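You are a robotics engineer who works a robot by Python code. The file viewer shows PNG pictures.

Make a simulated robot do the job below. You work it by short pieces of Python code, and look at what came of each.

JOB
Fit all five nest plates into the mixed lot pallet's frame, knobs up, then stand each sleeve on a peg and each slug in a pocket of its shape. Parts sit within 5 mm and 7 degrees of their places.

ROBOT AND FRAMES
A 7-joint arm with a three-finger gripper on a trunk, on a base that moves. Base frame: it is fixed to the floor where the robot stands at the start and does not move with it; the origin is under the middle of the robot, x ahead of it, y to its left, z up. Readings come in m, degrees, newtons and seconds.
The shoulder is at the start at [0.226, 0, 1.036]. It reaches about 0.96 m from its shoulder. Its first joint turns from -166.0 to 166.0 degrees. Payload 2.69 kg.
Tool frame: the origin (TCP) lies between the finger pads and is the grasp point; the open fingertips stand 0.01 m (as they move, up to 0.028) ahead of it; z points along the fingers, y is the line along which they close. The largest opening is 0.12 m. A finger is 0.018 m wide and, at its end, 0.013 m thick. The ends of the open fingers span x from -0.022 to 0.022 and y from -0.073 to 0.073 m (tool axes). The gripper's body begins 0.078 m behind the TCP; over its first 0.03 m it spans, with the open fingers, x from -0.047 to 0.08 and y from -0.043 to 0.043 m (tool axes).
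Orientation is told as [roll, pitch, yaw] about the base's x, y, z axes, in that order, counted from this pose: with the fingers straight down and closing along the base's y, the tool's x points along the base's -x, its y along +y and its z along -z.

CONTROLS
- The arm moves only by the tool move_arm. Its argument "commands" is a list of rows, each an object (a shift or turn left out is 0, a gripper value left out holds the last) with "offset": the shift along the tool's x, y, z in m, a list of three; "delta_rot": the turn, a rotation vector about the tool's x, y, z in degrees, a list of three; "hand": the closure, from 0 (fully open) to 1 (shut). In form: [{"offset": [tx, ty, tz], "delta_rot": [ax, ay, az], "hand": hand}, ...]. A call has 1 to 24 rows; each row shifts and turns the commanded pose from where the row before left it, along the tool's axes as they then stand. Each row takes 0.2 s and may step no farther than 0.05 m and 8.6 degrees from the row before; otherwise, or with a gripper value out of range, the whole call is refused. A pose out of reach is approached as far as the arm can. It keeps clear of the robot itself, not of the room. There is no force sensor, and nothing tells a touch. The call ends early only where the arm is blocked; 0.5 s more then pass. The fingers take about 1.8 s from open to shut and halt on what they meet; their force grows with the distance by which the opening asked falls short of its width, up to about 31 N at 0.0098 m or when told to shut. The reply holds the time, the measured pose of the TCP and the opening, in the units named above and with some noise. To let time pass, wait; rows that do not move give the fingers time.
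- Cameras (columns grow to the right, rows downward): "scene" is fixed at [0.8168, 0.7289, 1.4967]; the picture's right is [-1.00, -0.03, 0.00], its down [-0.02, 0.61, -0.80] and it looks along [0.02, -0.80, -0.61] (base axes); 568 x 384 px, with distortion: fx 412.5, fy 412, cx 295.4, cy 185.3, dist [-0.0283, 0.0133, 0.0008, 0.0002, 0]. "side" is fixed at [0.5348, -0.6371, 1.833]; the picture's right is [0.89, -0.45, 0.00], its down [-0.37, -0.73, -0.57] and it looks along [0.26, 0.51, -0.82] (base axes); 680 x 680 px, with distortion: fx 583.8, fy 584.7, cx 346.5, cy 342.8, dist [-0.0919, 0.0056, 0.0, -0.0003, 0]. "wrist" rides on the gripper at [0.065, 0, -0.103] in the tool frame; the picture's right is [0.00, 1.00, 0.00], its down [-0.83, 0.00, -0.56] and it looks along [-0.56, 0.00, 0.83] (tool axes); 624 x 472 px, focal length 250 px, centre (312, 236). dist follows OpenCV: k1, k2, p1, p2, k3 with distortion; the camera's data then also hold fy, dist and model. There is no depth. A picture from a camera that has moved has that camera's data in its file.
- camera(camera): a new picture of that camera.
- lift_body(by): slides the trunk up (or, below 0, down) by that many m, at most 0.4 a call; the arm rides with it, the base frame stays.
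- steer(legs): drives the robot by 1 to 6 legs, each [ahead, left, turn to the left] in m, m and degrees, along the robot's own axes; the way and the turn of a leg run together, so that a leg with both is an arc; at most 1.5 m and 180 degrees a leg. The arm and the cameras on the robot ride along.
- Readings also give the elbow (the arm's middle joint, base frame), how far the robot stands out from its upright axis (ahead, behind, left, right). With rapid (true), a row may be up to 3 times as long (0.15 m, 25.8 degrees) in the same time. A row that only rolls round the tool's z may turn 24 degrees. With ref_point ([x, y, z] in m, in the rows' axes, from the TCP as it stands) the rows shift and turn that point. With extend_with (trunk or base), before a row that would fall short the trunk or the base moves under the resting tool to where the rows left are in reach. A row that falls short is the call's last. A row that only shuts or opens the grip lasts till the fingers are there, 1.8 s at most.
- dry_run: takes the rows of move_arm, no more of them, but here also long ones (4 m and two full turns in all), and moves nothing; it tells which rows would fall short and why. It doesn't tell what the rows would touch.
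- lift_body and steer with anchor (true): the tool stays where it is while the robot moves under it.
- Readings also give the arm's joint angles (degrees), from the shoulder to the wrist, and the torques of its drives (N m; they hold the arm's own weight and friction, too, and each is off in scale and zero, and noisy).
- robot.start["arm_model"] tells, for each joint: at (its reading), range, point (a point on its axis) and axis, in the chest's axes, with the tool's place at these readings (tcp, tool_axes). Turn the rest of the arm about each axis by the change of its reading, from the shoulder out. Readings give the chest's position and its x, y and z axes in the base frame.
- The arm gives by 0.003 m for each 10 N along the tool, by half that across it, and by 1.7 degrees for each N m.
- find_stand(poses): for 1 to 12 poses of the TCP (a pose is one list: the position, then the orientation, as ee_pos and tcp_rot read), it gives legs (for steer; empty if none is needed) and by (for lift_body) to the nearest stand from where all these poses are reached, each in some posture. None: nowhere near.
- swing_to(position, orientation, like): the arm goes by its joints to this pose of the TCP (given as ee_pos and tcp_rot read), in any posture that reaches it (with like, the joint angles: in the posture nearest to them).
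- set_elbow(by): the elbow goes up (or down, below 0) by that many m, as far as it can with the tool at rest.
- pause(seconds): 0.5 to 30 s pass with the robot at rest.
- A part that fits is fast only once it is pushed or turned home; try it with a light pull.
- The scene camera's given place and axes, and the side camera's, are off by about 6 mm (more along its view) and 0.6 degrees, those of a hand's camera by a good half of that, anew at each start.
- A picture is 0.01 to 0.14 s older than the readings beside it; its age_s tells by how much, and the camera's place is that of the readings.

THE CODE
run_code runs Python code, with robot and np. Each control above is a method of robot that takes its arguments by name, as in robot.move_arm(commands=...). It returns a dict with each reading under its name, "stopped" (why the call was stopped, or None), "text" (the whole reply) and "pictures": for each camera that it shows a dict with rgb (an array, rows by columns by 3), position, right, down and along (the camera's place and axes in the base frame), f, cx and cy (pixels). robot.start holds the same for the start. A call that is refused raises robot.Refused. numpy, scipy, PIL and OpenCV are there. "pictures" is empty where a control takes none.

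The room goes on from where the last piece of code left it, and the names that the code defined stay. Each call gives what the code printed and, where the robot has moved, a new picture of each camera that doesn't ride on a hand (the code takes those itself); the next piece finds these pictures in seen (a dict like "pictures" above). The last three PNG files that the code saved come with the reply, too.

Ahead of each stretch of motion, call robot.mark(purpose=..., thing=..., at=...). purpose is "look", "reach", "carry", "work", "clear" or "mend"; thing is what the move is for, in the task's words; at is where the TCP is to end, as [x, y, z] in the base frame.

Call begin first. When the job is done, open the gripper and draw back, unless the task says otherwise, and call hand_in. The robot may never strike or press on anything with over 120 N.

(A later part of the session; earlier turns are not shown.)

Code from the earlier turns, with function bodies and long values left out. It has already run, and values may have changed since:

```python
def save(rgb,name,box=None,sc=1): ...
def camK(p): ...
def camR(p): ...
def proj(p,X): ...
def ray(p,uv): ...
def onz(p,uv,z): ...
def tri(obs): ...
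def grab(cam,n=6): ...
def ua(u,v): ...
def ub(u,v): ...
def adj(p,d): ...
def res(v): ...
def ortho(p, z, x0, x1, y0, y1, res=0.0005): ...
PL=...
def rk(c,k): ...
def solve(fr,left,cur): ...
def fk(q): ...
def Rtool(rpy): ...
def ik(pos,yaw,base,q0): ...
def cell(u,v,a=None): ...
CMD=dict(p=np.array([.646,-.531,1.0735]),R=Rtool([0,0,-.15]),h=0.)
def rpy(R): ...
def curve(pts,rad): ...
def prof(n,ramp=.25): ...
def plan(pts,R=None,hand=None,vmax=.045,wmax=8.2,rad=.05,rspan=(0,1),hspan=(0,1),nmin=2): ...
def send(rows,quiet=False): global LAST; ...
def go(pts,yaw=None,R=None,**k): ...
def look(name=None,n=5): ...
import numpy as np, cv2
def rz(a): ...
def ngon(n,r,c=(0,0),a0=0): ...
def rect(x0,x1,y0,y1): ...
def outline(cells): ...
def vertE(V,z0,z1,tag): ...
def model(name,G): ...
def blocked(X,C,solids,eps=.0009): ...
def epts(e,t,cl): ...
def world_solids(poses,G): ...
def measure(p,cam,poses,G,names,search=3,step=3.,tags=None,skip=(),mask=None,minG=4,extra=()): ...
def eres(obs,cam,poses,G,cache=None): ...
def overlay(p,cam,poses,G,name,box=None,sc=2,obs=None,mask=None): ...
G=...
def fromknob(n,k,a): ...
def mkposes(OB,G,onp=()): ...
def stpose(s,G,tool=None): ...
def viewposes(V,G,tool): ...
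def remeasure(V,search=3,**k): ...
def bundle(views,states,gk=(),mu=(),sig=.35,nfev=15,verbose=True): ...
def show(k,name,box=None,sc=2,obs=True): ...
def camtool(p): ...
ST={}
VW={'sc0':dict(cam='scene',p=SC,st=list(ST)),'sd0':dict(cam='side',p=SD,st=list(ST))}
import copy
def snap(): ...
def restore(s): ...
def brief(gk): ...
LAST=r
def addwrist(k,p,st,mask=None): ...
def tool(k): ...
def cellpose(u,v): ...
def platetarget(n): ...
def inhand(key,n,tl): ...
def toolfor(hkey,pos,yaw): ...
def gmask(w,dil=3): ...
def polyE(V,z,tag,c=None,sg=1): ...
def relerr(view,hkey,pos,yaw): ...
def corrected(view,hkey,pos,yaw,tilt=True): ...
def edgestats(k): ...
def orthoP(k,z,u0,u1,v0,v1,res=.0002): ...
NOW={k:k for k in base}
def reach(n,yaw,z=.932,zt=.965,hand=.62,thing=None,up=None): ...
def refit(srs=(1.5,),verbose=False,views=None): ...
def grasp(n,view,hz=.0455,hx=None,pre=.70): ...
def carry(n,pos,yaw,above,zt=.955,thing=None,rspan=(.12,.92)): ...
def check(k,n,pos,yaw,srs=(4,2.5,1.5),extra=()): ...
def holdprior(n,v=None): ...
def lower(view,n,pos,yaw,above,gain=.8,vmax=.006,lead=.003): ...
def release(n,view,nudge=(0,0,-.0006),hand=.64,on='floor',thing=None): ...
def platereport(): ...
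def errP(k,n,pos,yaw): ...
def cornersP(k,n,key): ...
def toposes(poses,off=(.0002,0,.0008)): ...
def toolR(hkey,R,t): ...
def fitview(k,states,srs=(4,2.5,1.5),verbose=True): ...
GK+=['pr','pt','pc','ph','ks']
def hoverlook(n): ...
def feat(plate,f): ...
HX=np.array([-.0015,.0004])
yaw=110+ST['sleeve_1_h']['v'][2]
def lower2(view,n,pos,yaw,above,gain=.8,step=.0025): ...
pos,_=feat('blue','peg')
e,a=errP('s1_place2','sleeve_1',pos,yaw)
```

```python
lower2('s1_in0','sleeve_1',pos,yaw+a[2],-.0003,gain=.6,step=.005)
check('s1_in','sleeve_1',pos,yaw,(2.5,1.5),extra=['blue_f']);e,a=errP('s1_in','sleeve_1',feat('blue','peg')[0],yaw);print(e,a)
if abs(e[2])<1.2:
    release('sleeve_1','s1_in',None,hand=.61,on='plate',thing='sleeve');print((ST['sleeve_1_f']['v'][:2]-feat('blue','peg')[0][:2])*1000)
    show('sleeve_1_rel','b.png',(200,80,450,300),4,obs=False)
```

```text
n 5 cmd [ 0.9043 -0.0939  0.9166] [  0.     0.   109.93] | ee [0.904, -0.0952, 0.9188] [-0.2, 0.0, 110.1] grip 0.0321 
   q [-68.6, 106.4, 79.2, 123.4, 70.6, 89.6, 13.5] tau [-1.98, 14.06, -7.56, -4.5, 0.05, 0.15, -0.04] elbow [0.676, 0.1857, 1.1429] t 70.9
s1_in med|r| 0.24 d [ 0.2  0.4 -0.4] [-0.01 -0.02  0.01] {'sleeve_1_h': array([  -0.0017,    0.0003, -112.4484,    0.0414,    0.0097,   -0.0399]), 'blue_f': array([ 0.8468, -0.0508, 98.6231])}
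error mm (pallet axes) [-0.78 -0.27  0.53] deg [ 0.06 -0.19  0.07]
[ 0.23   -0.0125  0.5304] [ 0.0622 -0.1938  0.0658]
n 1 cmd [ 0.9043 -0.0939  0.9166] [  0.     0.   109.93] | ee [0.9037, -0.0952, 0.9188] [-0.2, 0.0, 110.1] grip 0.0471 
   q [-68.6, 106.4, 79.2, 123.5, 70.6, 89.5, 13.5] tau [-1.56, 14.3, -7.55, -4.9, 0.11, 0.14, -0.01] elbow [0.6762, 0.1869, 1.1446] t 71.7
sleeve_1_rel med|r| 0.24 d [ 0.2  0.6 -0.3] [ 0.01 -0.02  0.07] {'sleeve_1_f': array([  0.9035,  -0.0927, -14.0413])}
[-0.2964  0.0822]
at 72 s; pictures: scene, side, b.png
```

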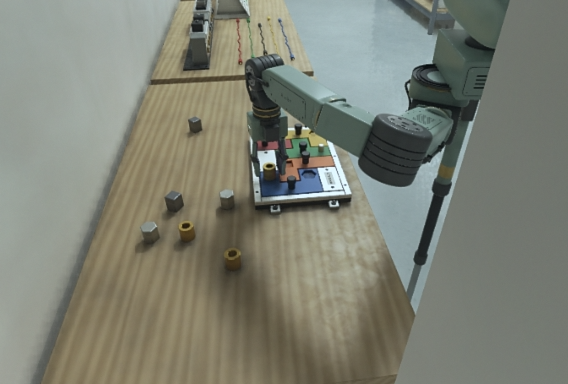

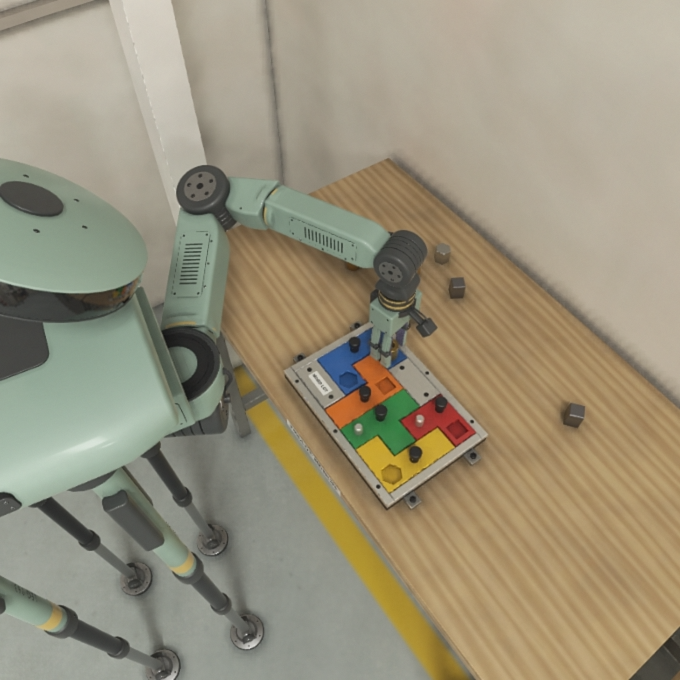

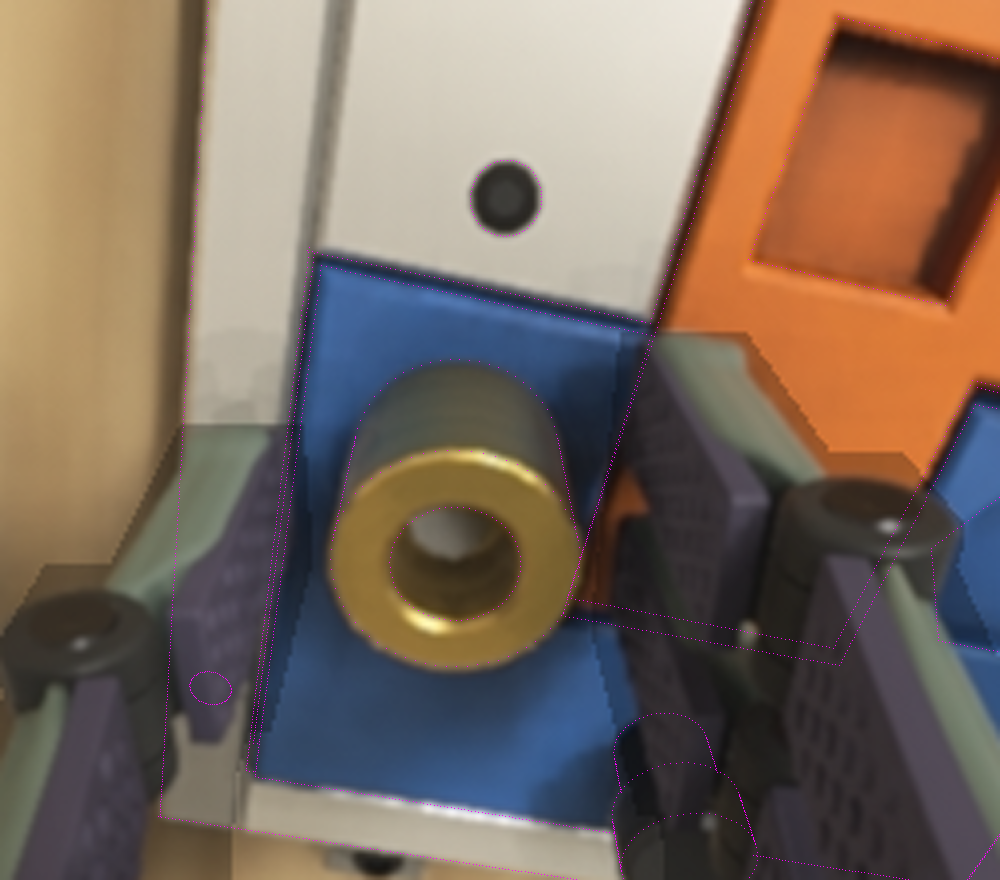

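```python
reach('sleeve_3',62,z=.924,zt=.975,hand=.54,thing='sleeve')
k=hoverlook('sleeve_3')
```

```text
every row is in reach
n 11 cmd [0.9598 0.1739 0.924 ] [ 0.  0. 62.] | ee [0.9605, 0.1749, 0.9246] [0.1, -0.3, 62.0] grip 0.0553 
   q [-81.4, 99.3, 80.5, 93.5, 80.3, 98.9, 104.2] tau [-0.73, 19.44, -8.57, -3.44, 0.19, 0.08, -0.04] elbow [0.6078, 0.2258, 1.0986] t 74.1
sleeve_3_hover med|r| 0.24 d [-0.5  0.2 -0.6] [-0.05  0.03  0.05] {'sleeve_3': array([0.9598, 0.1737, 8.441 ])}
change [-0.     -0.0002 -1.8911]
at 74 s; pictures: scene, side, a.png
```

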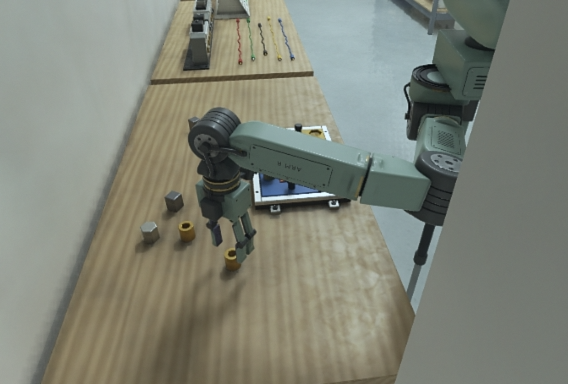

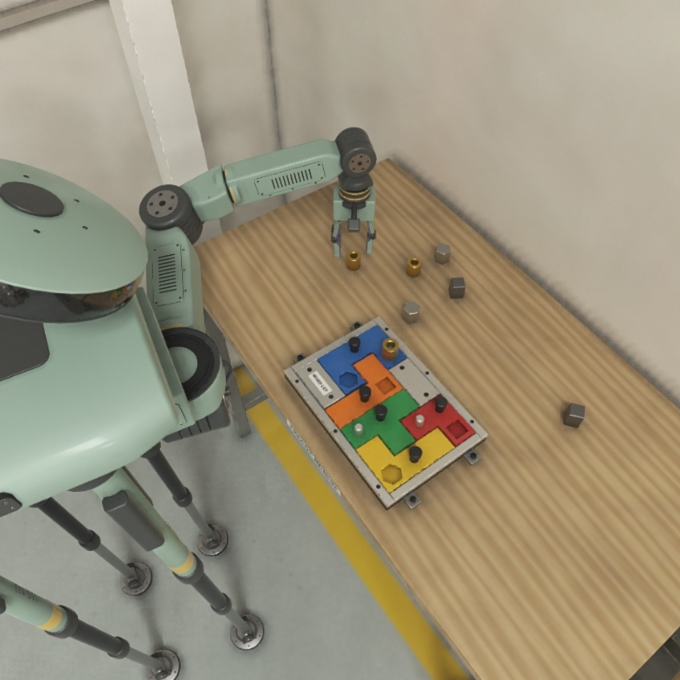

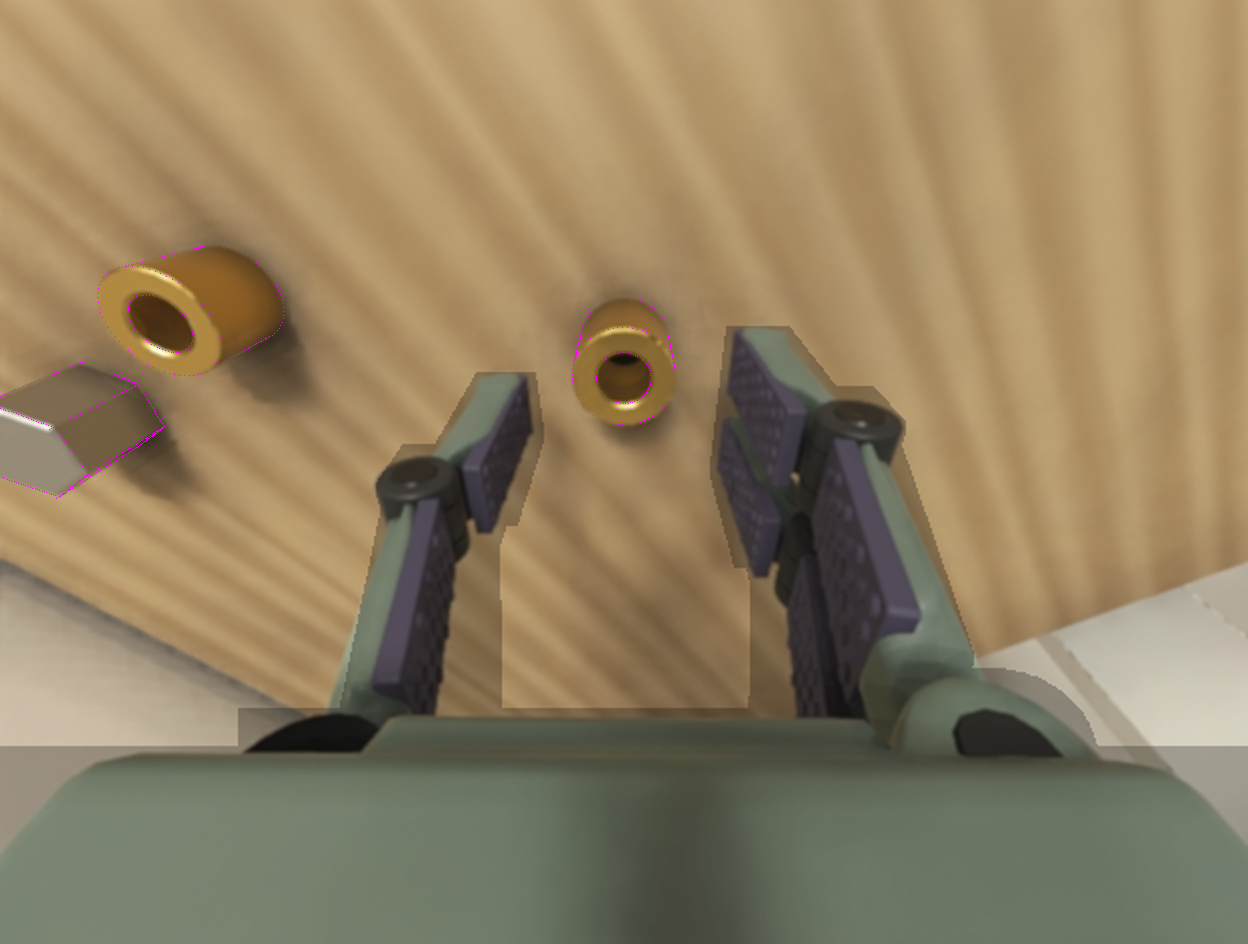

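```python
def pick(n,hz=.0425,pre=.61,w=(.028,.035)):
    grasp(n,n+'_hover',hz=hz,hx=HX,pre=pre);holdprior(n)
    assert w[0]<LAST['grip_width']<w[1]
pick('sleeve_3')
pos,_=feat('green','peg');yaw=18+ST['sleeve_3_h']['v'][2]
carry('sleeve_3',pos,yaw,.0225,.975,thing='sleeve')
check('s3_place','sleeve_3',pos,yaw,extra=['green_f']);pos,_=feat('green','peg');print(errP('s3_place','sleeve_3',pos,yaw));show('s3_place','a.png')
print(robot.dry_run(commands=[dict(offset=[0,0,.025])])['text'])
```

```text
shift [-0.0002 -0.0031 -0.0331]
n 4 cmd [0.9596 0.1708 0.8909] [ 0.  0. 62.] | ee [0.959, 0.1707, 0.8893] [0.2, -0.2, 62.0] grip 0.0322 
   q [-81.8, 96.8, 83.1, 95.9, 82.7, 96.3, 102.9] tau [-1.42, 19.19, -8.89, -2.86, 0.15, 0.01, 0.03] elbow [0.6041, 0.2274, 1.082] t 76.0
sleeve_3_grip med|r| 0.23 d [-0.2 -0.3  0.1] [-0.06 -0.02  0.1 ] {'sleeve_3_g': array([0.9601, 0.1731, 5.6381])}
{'n': 'sleeve_3', 'on': 'hand', 'v': array([ -0.0032,   0.0002, -56.4849,   0.041 ,   0.    ,   0.    ])}
tool target [ 0.7682 -0.2166  0.9173] [ 0.  0. 18.]
n 18 cmd [ 0.7682 -0.2166  0.9398] [ 0.  0. 18.] | ee [0.7681, -0.2182, 0.9426] [-0.1, 0.0, 17.9] grip 0.0322 
   q [-56.1, 108.4, 66.7, 141.7, 60.6, 89.0, 72.7] tau [-1.45, 11.97, -5.95, -6.73, 0.04, 0.26, 0.0] elbow [0.7321, 0.1396, 1.1653] t 79.8
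s3_place med|r| 0.24 d [ 0.6  0.2 -0.6] [ 0.04  0.06 -0.05] {'sleeve_3_h': array([ -0.0033,   0.0002, -56.4851,   0.041 ,  -0.0026,  -0.0193]), 'green_f': array([  0.8212,  -0.2075, -80.9932])}
error mm (pallet axes) [ 0.14 -2.3  23.96] deg [-0.07  0.06 -0.13]
(array([-0.5222, -2.2435, 23.9623]), array([-0.0681,  0.056 , -0.1318]))
every row is in reach
at 80 s; pictures: scene, side, a.png
```

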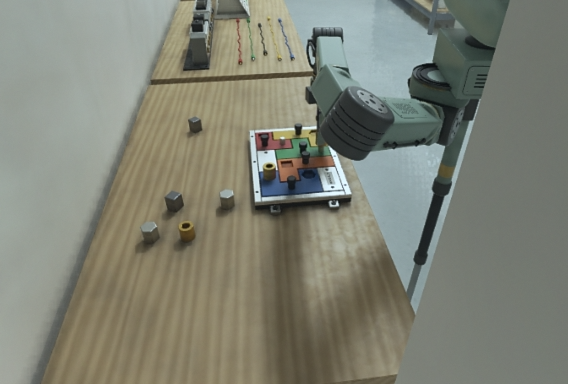

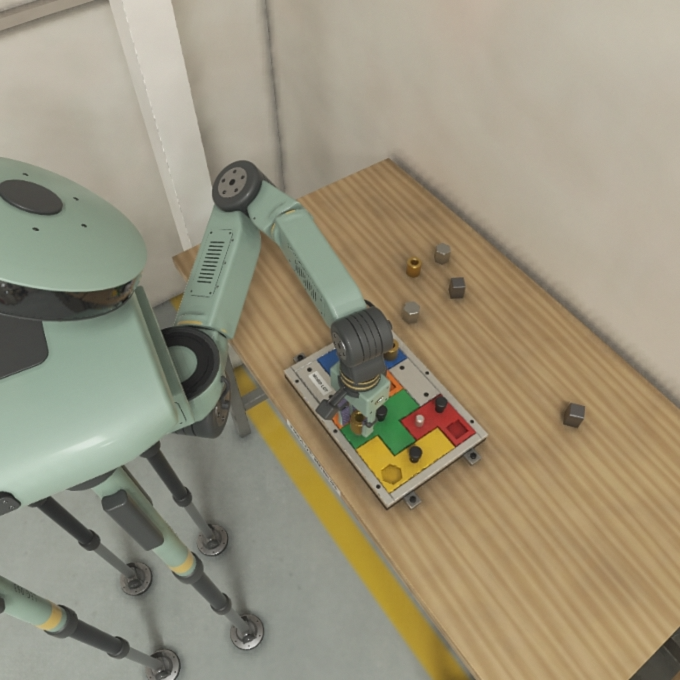

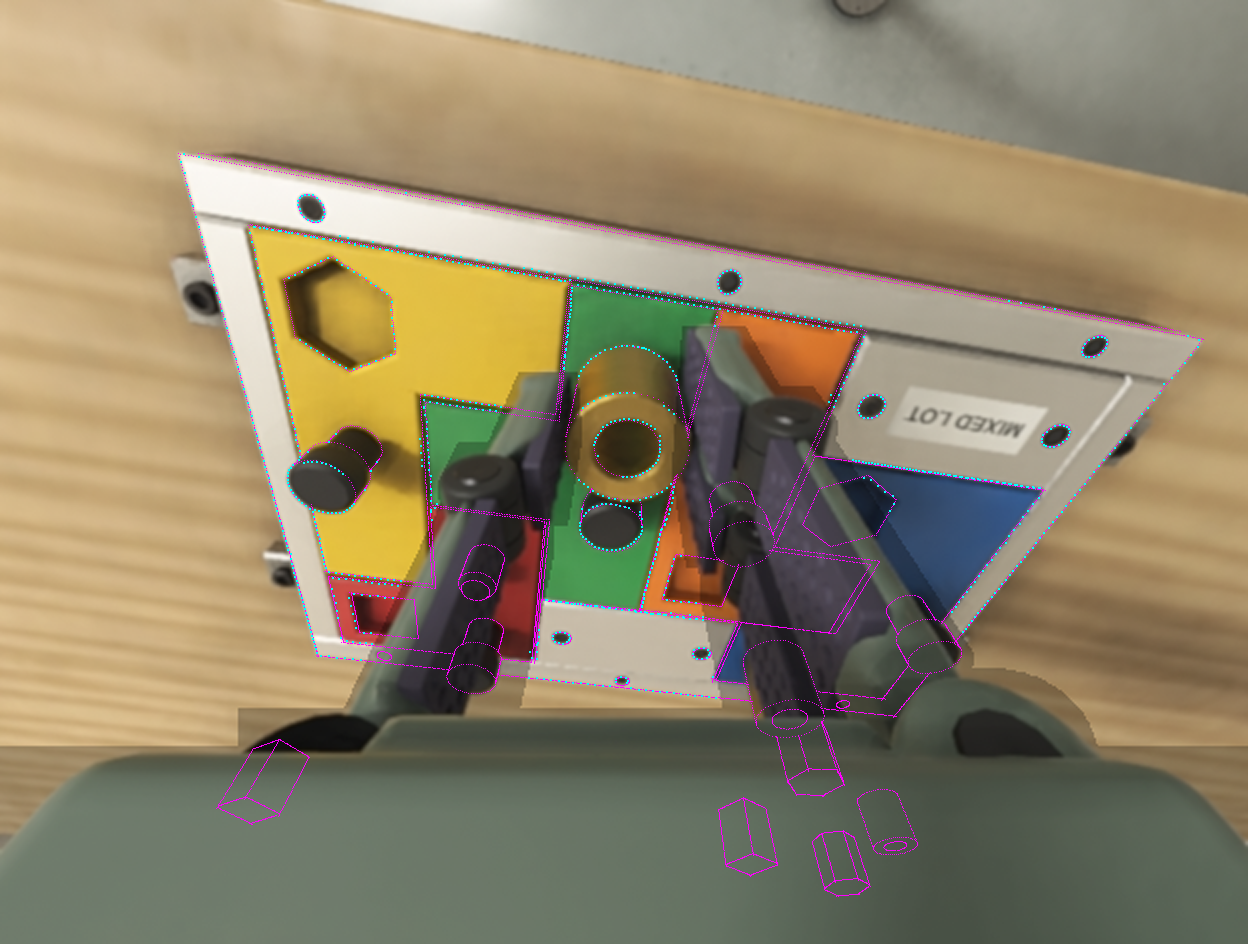

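```python
pos=pos+rz(8.7)@[-.0003,0,0]
lower2('s3_place','sleeve_3',pos,yaw,.0188,gain=.6,step=.004)
check('s3_place2','sleeve_3',pos,yaw,(2.5,1.5));e,a=errP('s3_place2','sleeve_3',pos,yaw)
def slide(n,tag,view,pos,yaw,mid,plate,f,hand,on,thing,maxe=1.3):
    e,a=errP(view,n,pos,yaw)
    if np.hypot(*e[:2])>maxe: return
    y=yaw+a[2] if f=='peg' else yaw+a[2]*.4
    lower2(view,n,pos,y,mid,gain=.6,step=.003)
    check(tag+'_in0',n,pos,yaw,(2.5,1.5));e,a=errP(tag+'_in0',n,pos,yaw)
    if e[2]>mid*1000+1.3: show(tag+'_in0','a.png',(200,80,450,300),4);return
    lower2(tag+'_in0',n,pos,yaw+a[2],-.0005,gain=.4,step=.005)
    check(tag+'_in',n,pos,yaw,(2.5,1.5));e,a=errP(tag+'_in',n,pos,yaw)
    if abs(e[2])<1.3:
        release(n,tag+'_in',None,hand=hand,on=on,thing=thing);print((ST[n+'_f']['v'][:2]-pos[:2])*1000)
        show(n+'_rel','b.png',(200,80,450,300),4,obs=False)
    else: show(tag+'_in','a.png',(200,80,450,300),4)
slide('sleeve_3','s3','s3_place2',pos,yaw,.012,'green','peg',.61,'plate','sleeve')
```

```text
n 4 cmd [ 0.7681 -0.2152  0.9346] [ 0.    0.   18.13] | ee [0.7668, -0.2164, 0.9362] [-0.1, 0.0, 17.9] grip 0.0322 
   q [-56.6, 108.0, 67.4, 142.4, 61.4, 88.7, 72.7] tau [-2.03, 11.2, -5.82, -6.2, 0.23, 0.09, -0.04] elbow [0.7312, 0.1438, 1.1605] t 80.7
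s3_place2 med|r| 0.23 d [ 0.7  0.4 -0.2] [-0.01  0.02 -0.07] {'sleeve_3_h': array([ -0.0034,   0.0001, -56.485 ,   0.041 ,  -0.0092,  -0.017 ])}
error mm (pallet axes) [-0.69  0.41 18.38] deg [-0.07  0.01 -0.11]
n 4 cmd [ 0.7686 -0.2154  0.9282] [ 0.    0.   18.13] | ee [0.7692, -0.2144, 0.9296] [-0.1, 0.0, 17.9] grip 0.0322 
   q [-56.6, 107.6, 68.6, 142.8, 62.6, 88.2, 72.8] tau [-1.48, 11.06, -5.95, -6.0, 0.19, 0.15, -0.01] elbow [0.7325, 0.1439, 1.1594] t 81.6
s3_in0 med|r| 0.22 d [ 0.4 -0.2 -0.4] [-0.    0.05  0.  ] {'sleeve_3_h': array([ -0.0034,   0.0001, -56.485 ,   0.041 ,  -0.0085,  -0.0217])}
error mm (pallet axes) [ 0.89  0.92 11.43] deg [-0.06  0.03 -0.09]
n 5 cmd [ 0.7683 -0.2158  0.9163] [ 0.    0.   18.13] | ee [0.7684, -0.2141, 0.918] [-0.1, 0.0, 17.9] grip 0.0322 
   q [-56.4, 107.1, 70.4, 143.6, 64.4, 87.3, 72.3] tau [-1.07, 11.96, -5.4, -6.02, 0.23, 0.14, -0.04] elbow [0.734, 0.1449, 1.1541] t 82.7
s3_in med|r| 0.20 d [ 0.4 -0.3 -0.1] [ 0.05  0.09 -0.03] {'sleeve_3_h': array([ -0.0033,   0.0002, -56.4849,   0.041 ,  -0.0097,  -0.0115])}
error mm (pallet axes) [0.42 1.11 0.56] deg [-0.01  0.04 -0.1 ]
n 1 cmd [ 0.7683 -0.2158  0.9163] [ 0.    0.   18.13] | ee [0.7685, -0.2141, 0.918] [0.0, 0.0, 17.9] grip 0.0464 
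   q [-56.4, 107.1, 70.5, 143.6, 64.4, 87.3, 72.3] tau [-1.64, 11.17, -5.25, -5.75, 0.14, 0.17, 0.04] elbow [0.734, 0.1449, 1.1541] t 83.5
sleeve_3_rel med|r| 0.22 d [ 0.5 -0.4  0. ] [-0.01  0.01 -0.05] {'sleeve_3_f': array([  0.7719,  -0.2141, -38.119 ])}
[0.3427 1.3104]
at 84 s; pictures: scene, side, b.png
```

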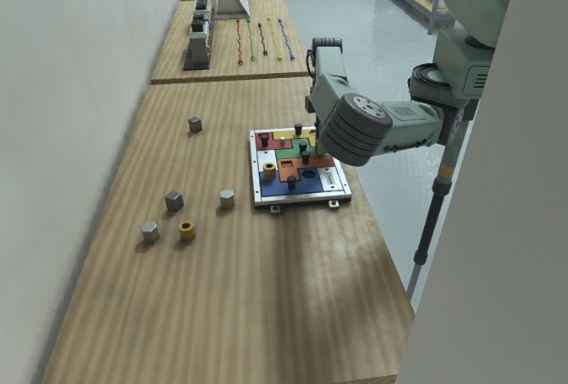

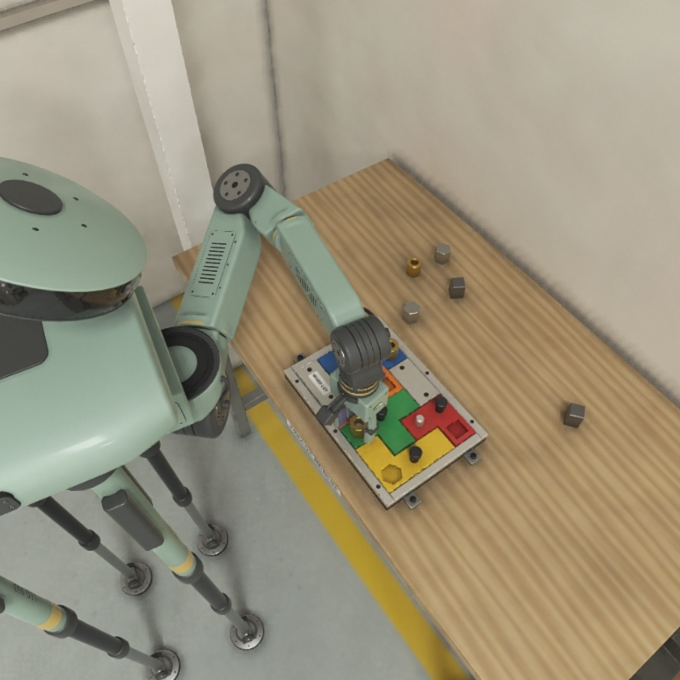

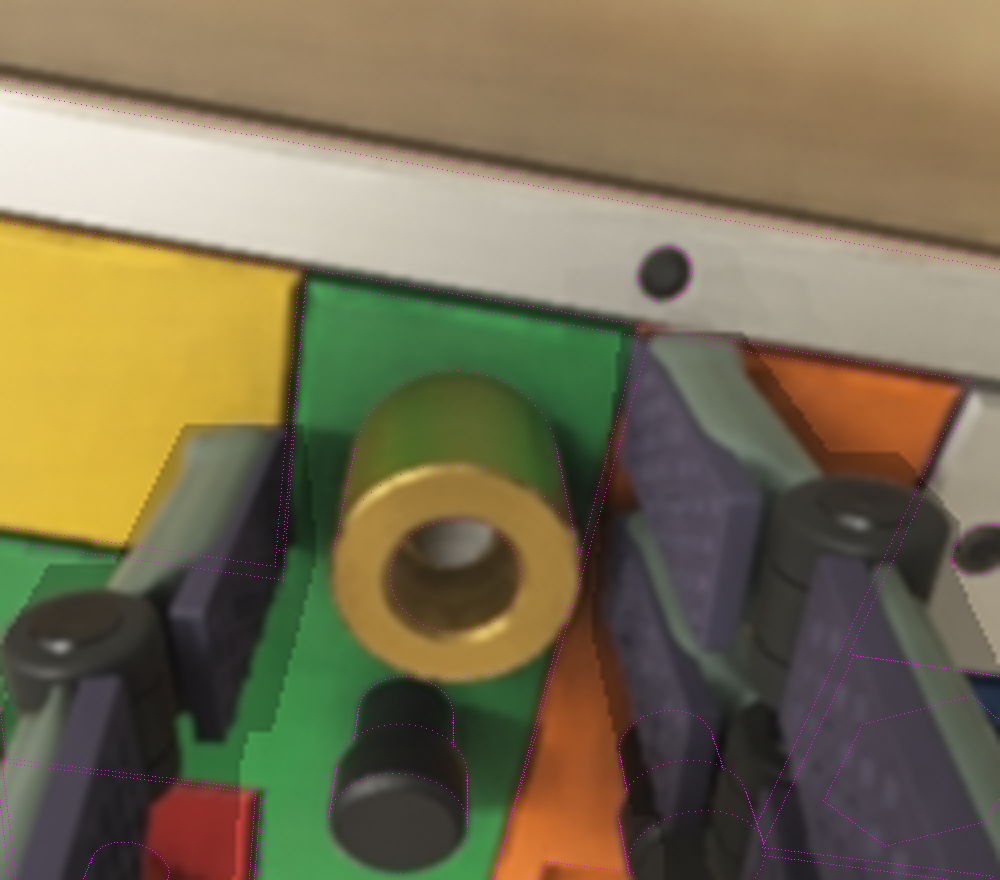

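```python
reach('sleeve_2',35,z=.924,zt=.975,hand=.54,thing='sleeve')
k=hoverlook('sleeve_2')
```

```text
every row is in reach
n 16 cmd [1.0715 0.0959 0.924 ] [ 0.  0. 35.] | ee [1.0729, 0.0941, 0.9278] [0.0, 0.0, 35.0] grip 0.0551 
   q [-60.3, 100.2, 83.2, 76.6, 81.5, 98.9, 127.3] tau [-1.99, 22.03, -7.98, -2.82, 0.24, 0.08, 0.06] elbow [0.7248, 0.1675, 1.1039] t 87.1
sleeve_2_hover med|r| 0.24 d [-0.1  1.4 -0.3] [0.01 0.06 0.03] {'sleeve_2': array([ 1.0711,  0.0961, 12.9456])}
change [-0.0005  0.0002  1.3823]
at 87 s; pictures: scene, side, a.png
```

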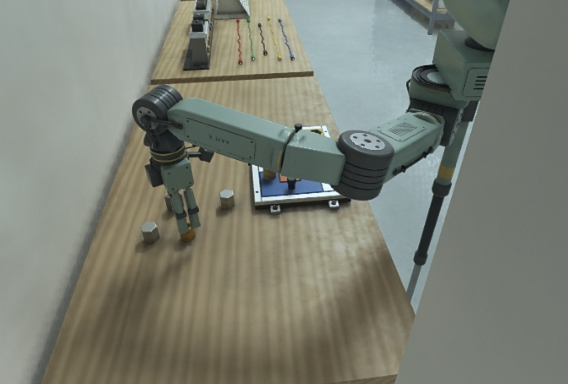

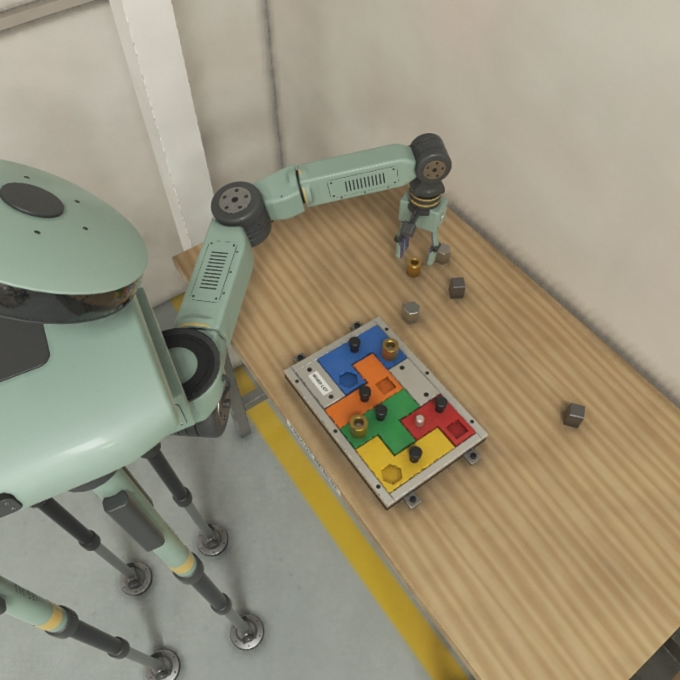

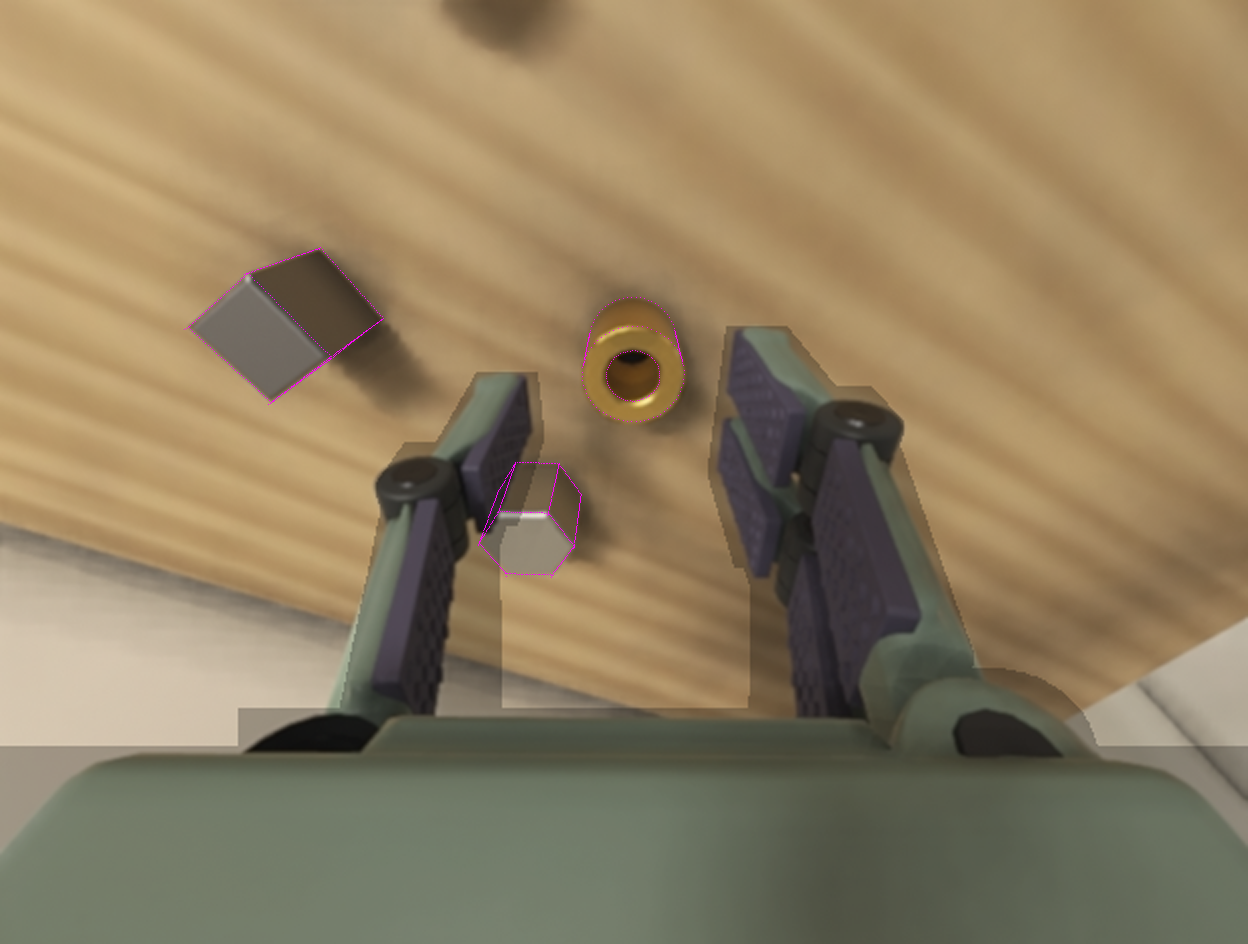

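```python
pick('sleeve_2',hz=.0435)
pos,_=feat('red','peg');yaw=20+ST['sleeve_2_h']['v'][2]
carry('sleeve_2',pos,yaw,.0225,.975,thing='sleeve')
ST['red_f0']=copy.deepcopy(ST['red_f'])
check('s2_place','sleeve_2',pos,yaw,extra=['red_f']);pos2,_=feat('red','peg');print((pos2-pos)*1000);pos=(pos+pos2)/2;print(errP('s2_place','sleeve_2',pos,yaw));show('s2_place','a.png')
Rt,pt=tool('s2_place');print((pt-CMD['p'])*1000)
```

```text
shift [-0.003  -0.0002 -0.035 ]
n 4 cmd [1.0686 0.0958 0.889 ] [ 0.  0. 35.] | ee [1.0699, 0.0968, 0.8918] [0.0, 0.1, 35.0] grip 0.0315 
   q [-61.6, 97.6, 85.2, 79.2, 83.4, 96.2, 126.5] tau [-1.82, 21.9, -8.15, -2.92, 0.26, 0.27, -0.04] elbow [0.7178, 0.1757, 1.0851] t 88.8
sleeve_2_grip med|r| 0.20 d [-0.2 -0.1  0. ] [-0.08  0.02  0.02] {'sleeve_2_g': array([1.0703, 0.097 , 8.5742])}
{'n': 'sleeve_2', 'on': 'hand', 'v': array([ -0.0013,   0.0004, -26.4737,   0.0429,   0.    ,   0.    ])}
tool target [ 0.8773 -0.2507  0.9191] [ 0.  0. 20.]
n 17 cmd [ 0.8773 -0.2507  0.9416] [ 0.  0. 20.] | ee [0.8761, -0.2494, 0.941] [0.1, 0.1, 19.9] grip 0.0315 
   q [-45.8, 109.2, 76.7, 122.8, 66.7, 90.3, 80.6] tau [-1.89, 13.83, -7.83, -5.51, 0.19, 0.1, -0.02] elbow [0.7778, 0.0957, 1.1597] t 92.4
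s2_place med|r| 0.33 d [ 0.5 -1.2  0.2] [-0.05  0.03  0.07] {'sleeve_2_h': array([ -0.0013,   0.0003, -26.4736,   0.0428,  -0.0033,  -0.0377]), 'red_f': array([  0.9279,  -0.2421, -81.0431])}
error mm (pallet axes) [-0.89 -0.18 22.54] deg [ 0.    0.11 -0.02]
[ 0.0984 -0.016   0.    ]
(array([-0.9383, -0.1648, 22.5403]), array([ 0.0007,  0.112 , -0.0184]))
[-0.7674 -0.2375 -0.019 ]
at 92 s; pictures: scene, side, a.png
```

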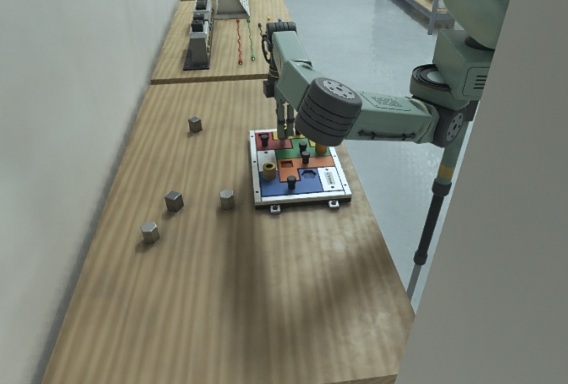

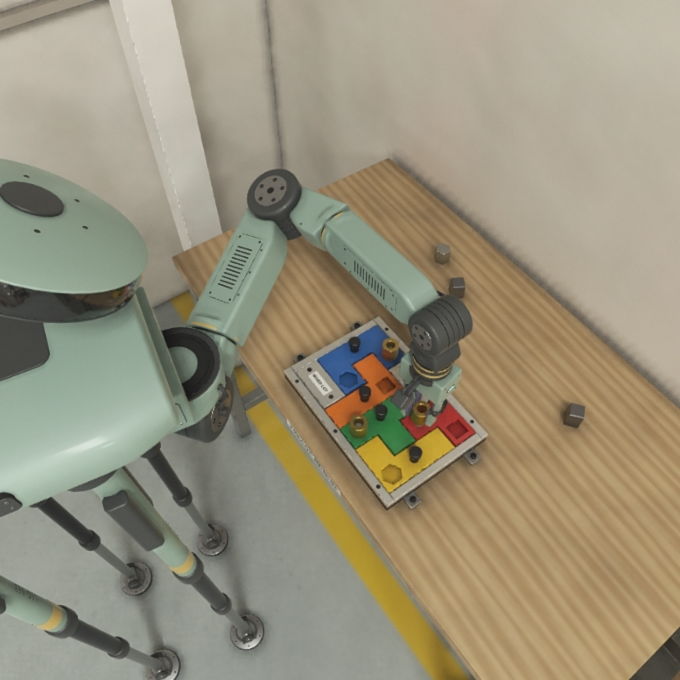

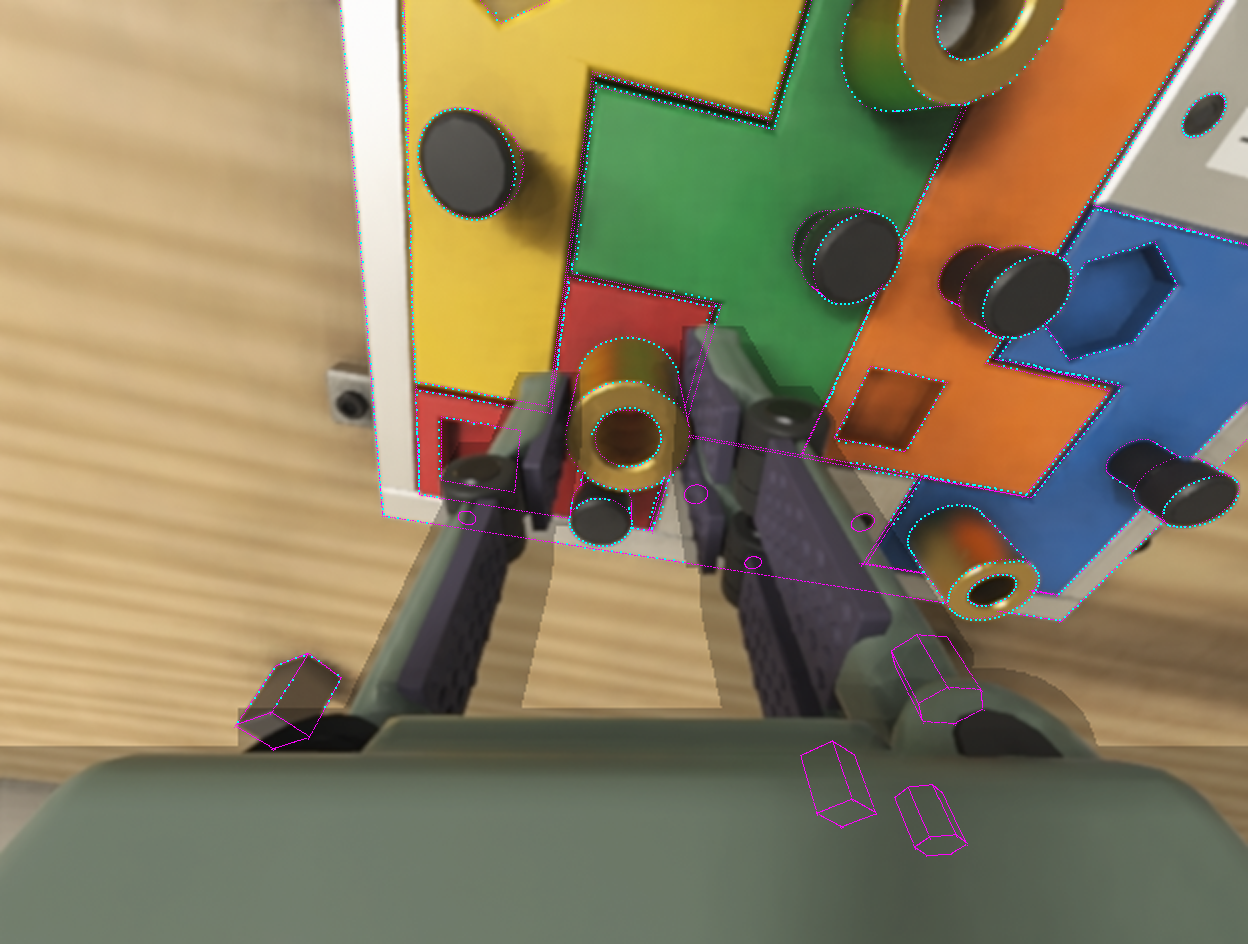

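```python
slide('sleeve_2','s2','s2_place',pos,yaw,.013,'red','peg',.61,'plate','sleeve')
```

```text
n 5 cmd [ 0.8778 -0.2505  0.9321] [ 0.  0. 20.] | ee [0.8774, -0.2499, 0.933] [0.1, 0.0, 19.9] grip 0.0315 
   q [-45.8, 108.6, 77.8, 123.2, 67.9, 89.6, 80.6] tau [-1.31, 14.07, -7.88, -5.31, 0.17, 0.1, -0.02] elbow [0.7799, 0.0991, 1.157] t 93.4
s2_in0 med|r| 0.34 d [ 0.4 -0.2 -0.6] [-0.06  0.09  0.05] {'sleeve_2_h': array([ -0.0013,   0.0004, -26.4737,   0.0428,  -0.0029,  -0.0384])}
error mm (pallet axes) [ 0.64  0.78 13.34] deg [ 0.01  0.07 -0.05]
n 5 cmd [ 0.8776 -0.2509  0.9182] [ 0.  0. 20.] | ee [0.8774, -0.2516, 0.9196] [0.1, 0.0, 19.9] grip 0.0315 
   q [-45.3, 107.9, 79.4, 123.8, 69.4, 88.6, 80.0] tau [-1.84, 13.67, -7.86, -5.14, 0.07, 0.02, 0.06] elbow [0.7844, 0.0957, 1.153] t 94.6
s2_in med|r| 0.33 d [ 0.1 -0.3 -0.6] [0.01 0.05 0.01] {'sleeve_2_h': array([ -0.0013,   0.0003, -26.4739,   0.0428,  -0.0067,  -0.0187])}
error mm (pallet axes) [ 0.19 -1.11  0.4 ] deg [ 0.1   0.04 -0.08]
n 1 cmd [ 0.8776 -0.2509  0.9182] [ 0.  0. 20.] | ee [0.8774, -0.2516, 0.9196] [0.1, 0.0, 19.9] grip 0.0474 
   q [-45.3, 107.9, 79.4, 123.8, 69.4, 88.5, 80.0] tau [-1.54, 14.36, -7.38, -5.11, 0.11, 0.18, 0.0] elbow [0.7844, 0.0957, 1.153] t 95.1
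sleeve_2_rel med|r| 0.36 d [ 0.1 -0.2 -0.7] [0.02 0.05 0.02] {'sleeve_2_f': array([ 0.879 , -0.2509, -6.6971])}
[ 0.5    -0.9698]
at 95 s; pictures: scene, side, b.png
```

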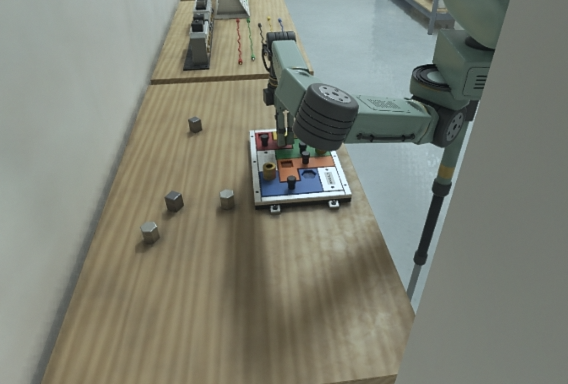

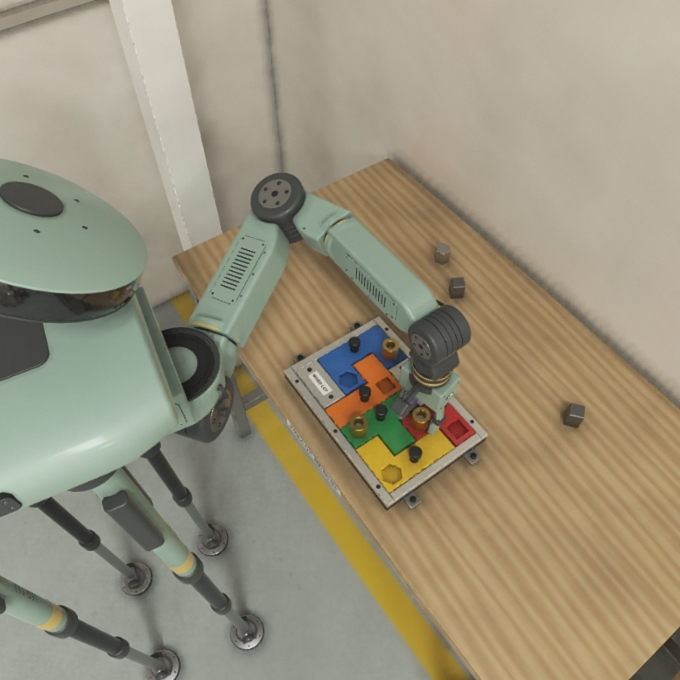

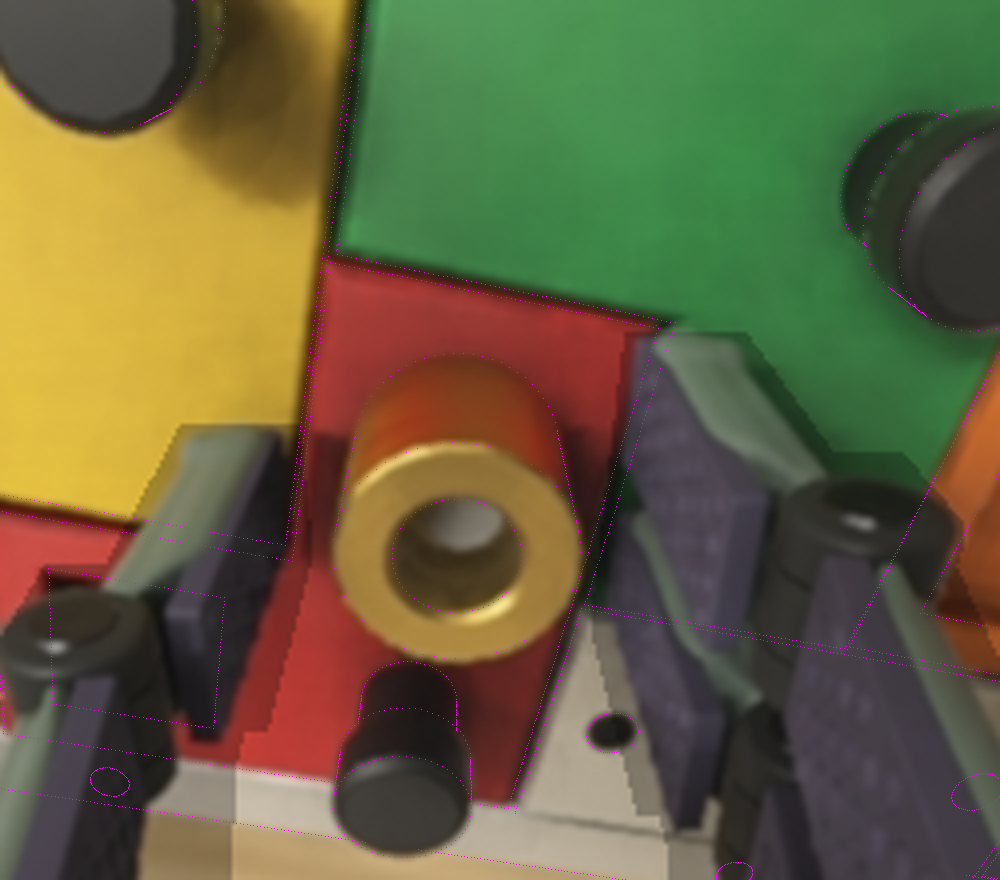

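```python
refit(views=[k for k in VW if k.startswith(('sleeve','s1','s2','s3'))]);print({k:round(G[k]*1000,2) for k in GK});platereport()
for n in('sq_1','sq_2','hex_1','hex_2'): print(n,ST[n]['v'])
reach('sq_2',ST['sq_2']['v'][2],z=.929,zt=.972,hand=.56,thing='square slug')
k=hoverlook('sq_2')
```

```text
{'g': 0.69, 'tp': 11.96, 'kh': 28.06, 'kr': 11.24, 'psq': 29.71, 'phex': 33.76, 'sh': 32.93, 'sr': 16.04, 'si': 8.53, 'hw': 32.04, 'hh': 35.79, 'qw': 27.81, 'qh': 39.92, 'fg': 0.42, 'bg': 0.44, 'fw': 16.12, 'scu': 108.49, 'scv': 129.95, 'scr': 3.77, 'zt': 848.78, 'zf': 864.6, 'cp': 1.62, 'cb': 0.53, 'cq': 1.45, 'cf': 1.47, 'cs': 1.65, 'bsv': 37.02, 'bsr': 4.78, 'fh': 9.79, 'bsh': 2.25, 'bh': 1.82, 'pr': 7.95, 'pt': 5.96, 'pc': 2.96, 'ph': 19.74, 'ks': 8.82}
orange [-0.31 -1.21] -0.15
yellow [-1.11 -0.6 ] -0.19
green [-0.34 -0.23] 0.26
blue [-0.66  0.76] -0.04
red [ 0.19 -0.54] 0.2
sq_1 [  1.1239  -0.0008 -23.025 ]
sq_2 [ 1.1531 -0.3663 46.4804]
hex_1 [  1.0004  -0.014  -15.338 ]
hex_2 [1.1515 0.1025 4.5041]
every row is in reach
n 12 cmd [ 1.1531 -0.3663  0.929 ] [ 0.    0.   46.48] | ee [1.1531, -0.3664, 0.93] [0.0, 0.1, 46.4] grip 0.0521 
   q [-1.6, 103.9, 95.3, 44.7, 76.4, 96.2, 90.3] tau [-1.89, 26.39, -5.3, -3.65, 0.19, 0.08, -0.03] elbow [0.8722, -0.1459, 1.1177] t 97.7
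sq_2_hover med|r| 0.12 d [ 0.   0.1 -0.2] [ 0.04  0.   -0.01] {'sq_2': array([ 1.1536, -0.3661, 46.3397])}
change [ 0.0005  0.0001 -0.1407]
at 98 s; pictures: scene, side, a.png
```

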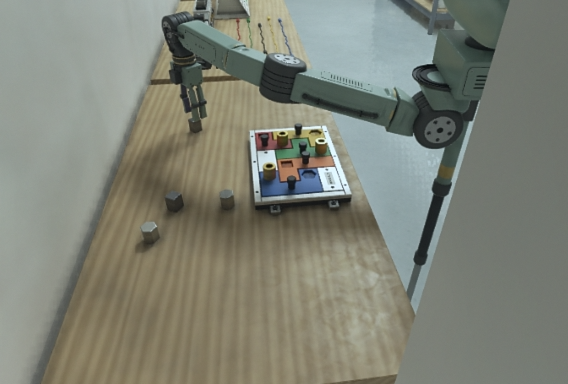

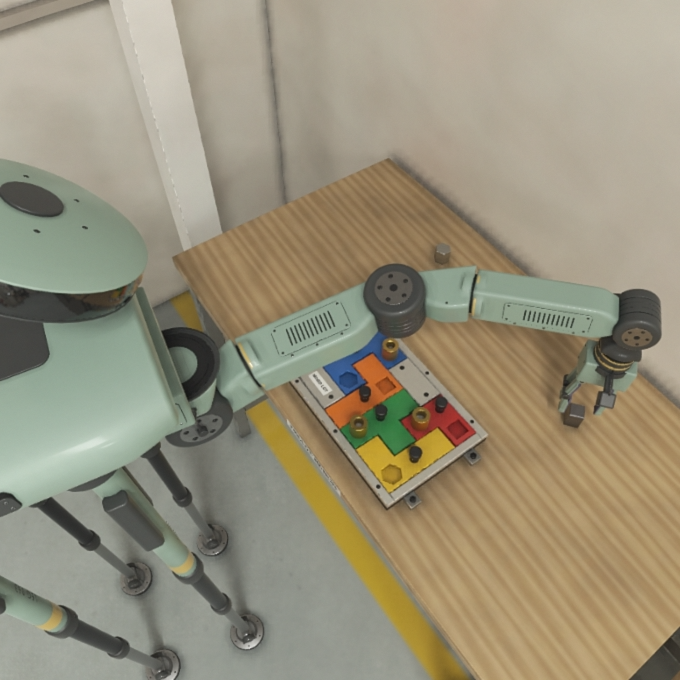

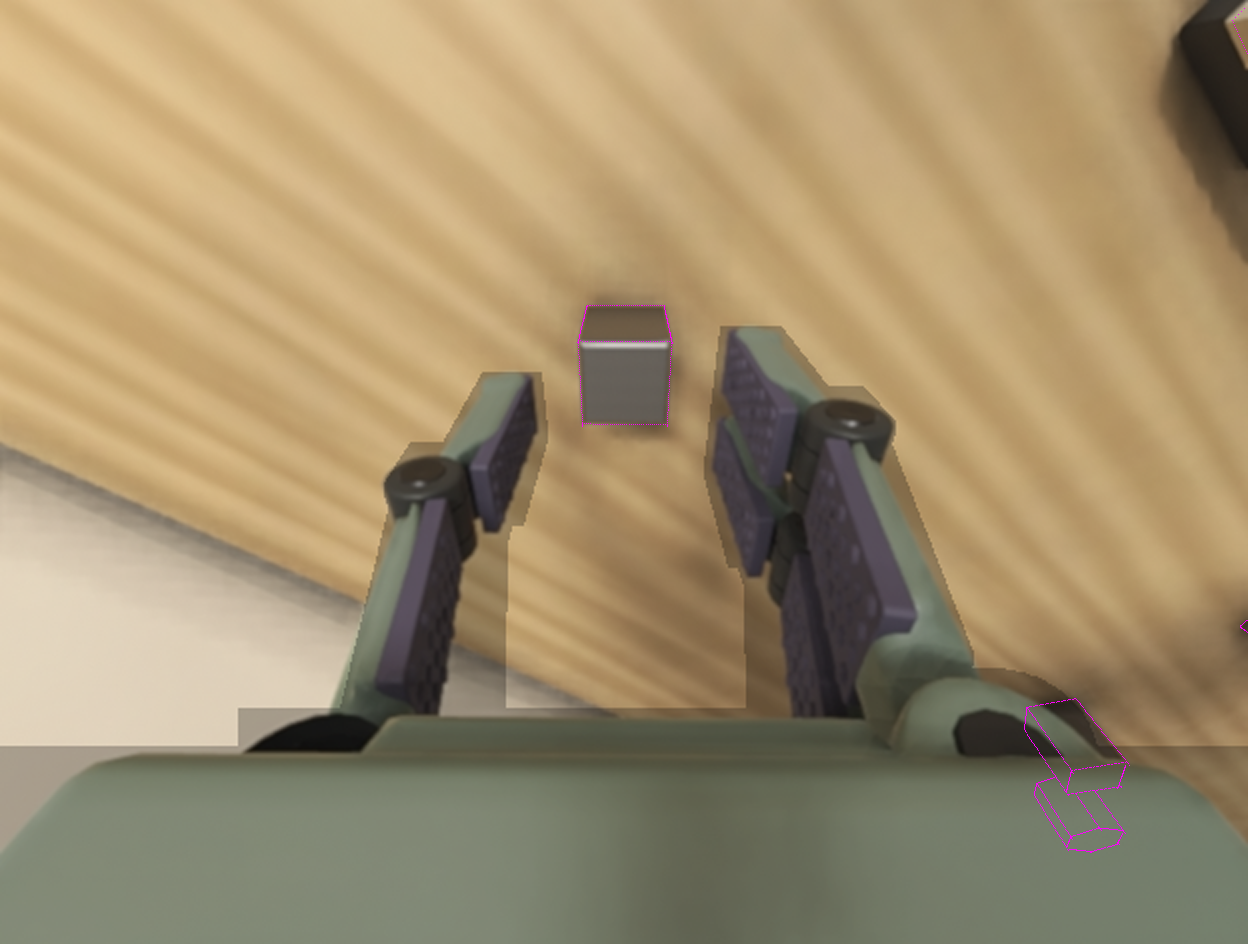

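```python
pick('sq_2',hz=.0455,pre=.645,w=(.024,.031));show('sq_2_grip','a.png',(240,120,400,290),6)
```

```text
shift [ 0.0002 -0.0013 -0.0359]
n 4 cmd [ 1.1533 -0.3676  0.8931] [ 0.    0.   46.48] | ee [1.1532, -0.3666, 0.8949] [0.0, 0.1, 46.4] grip 0.0281 
   q [-2.5, 101.2, 96.2, 46.8, 77.5, 93.2, 89.3] tau [-1.58, 26.16, -5.57, -3.78, 0.18, 0.09, 0.01] elbow [0.8731, -0.1406, 1.1004] t 99.6
sq_2_grip med|r| 0.11 d [-0.  -0.   0.5] [ 0.01 -0.01  0.  ] {'sq_2_g': array([ 1.1542, -0.3661, 45.8842])}
{'n': 'sq_2', 'on': 'hand', 'v': array([-0.0006, -0.0001, -0.5579,  0.0462,  0.    ,  0.    ])}
at 100 s; pictures: scene, side, a.png
```

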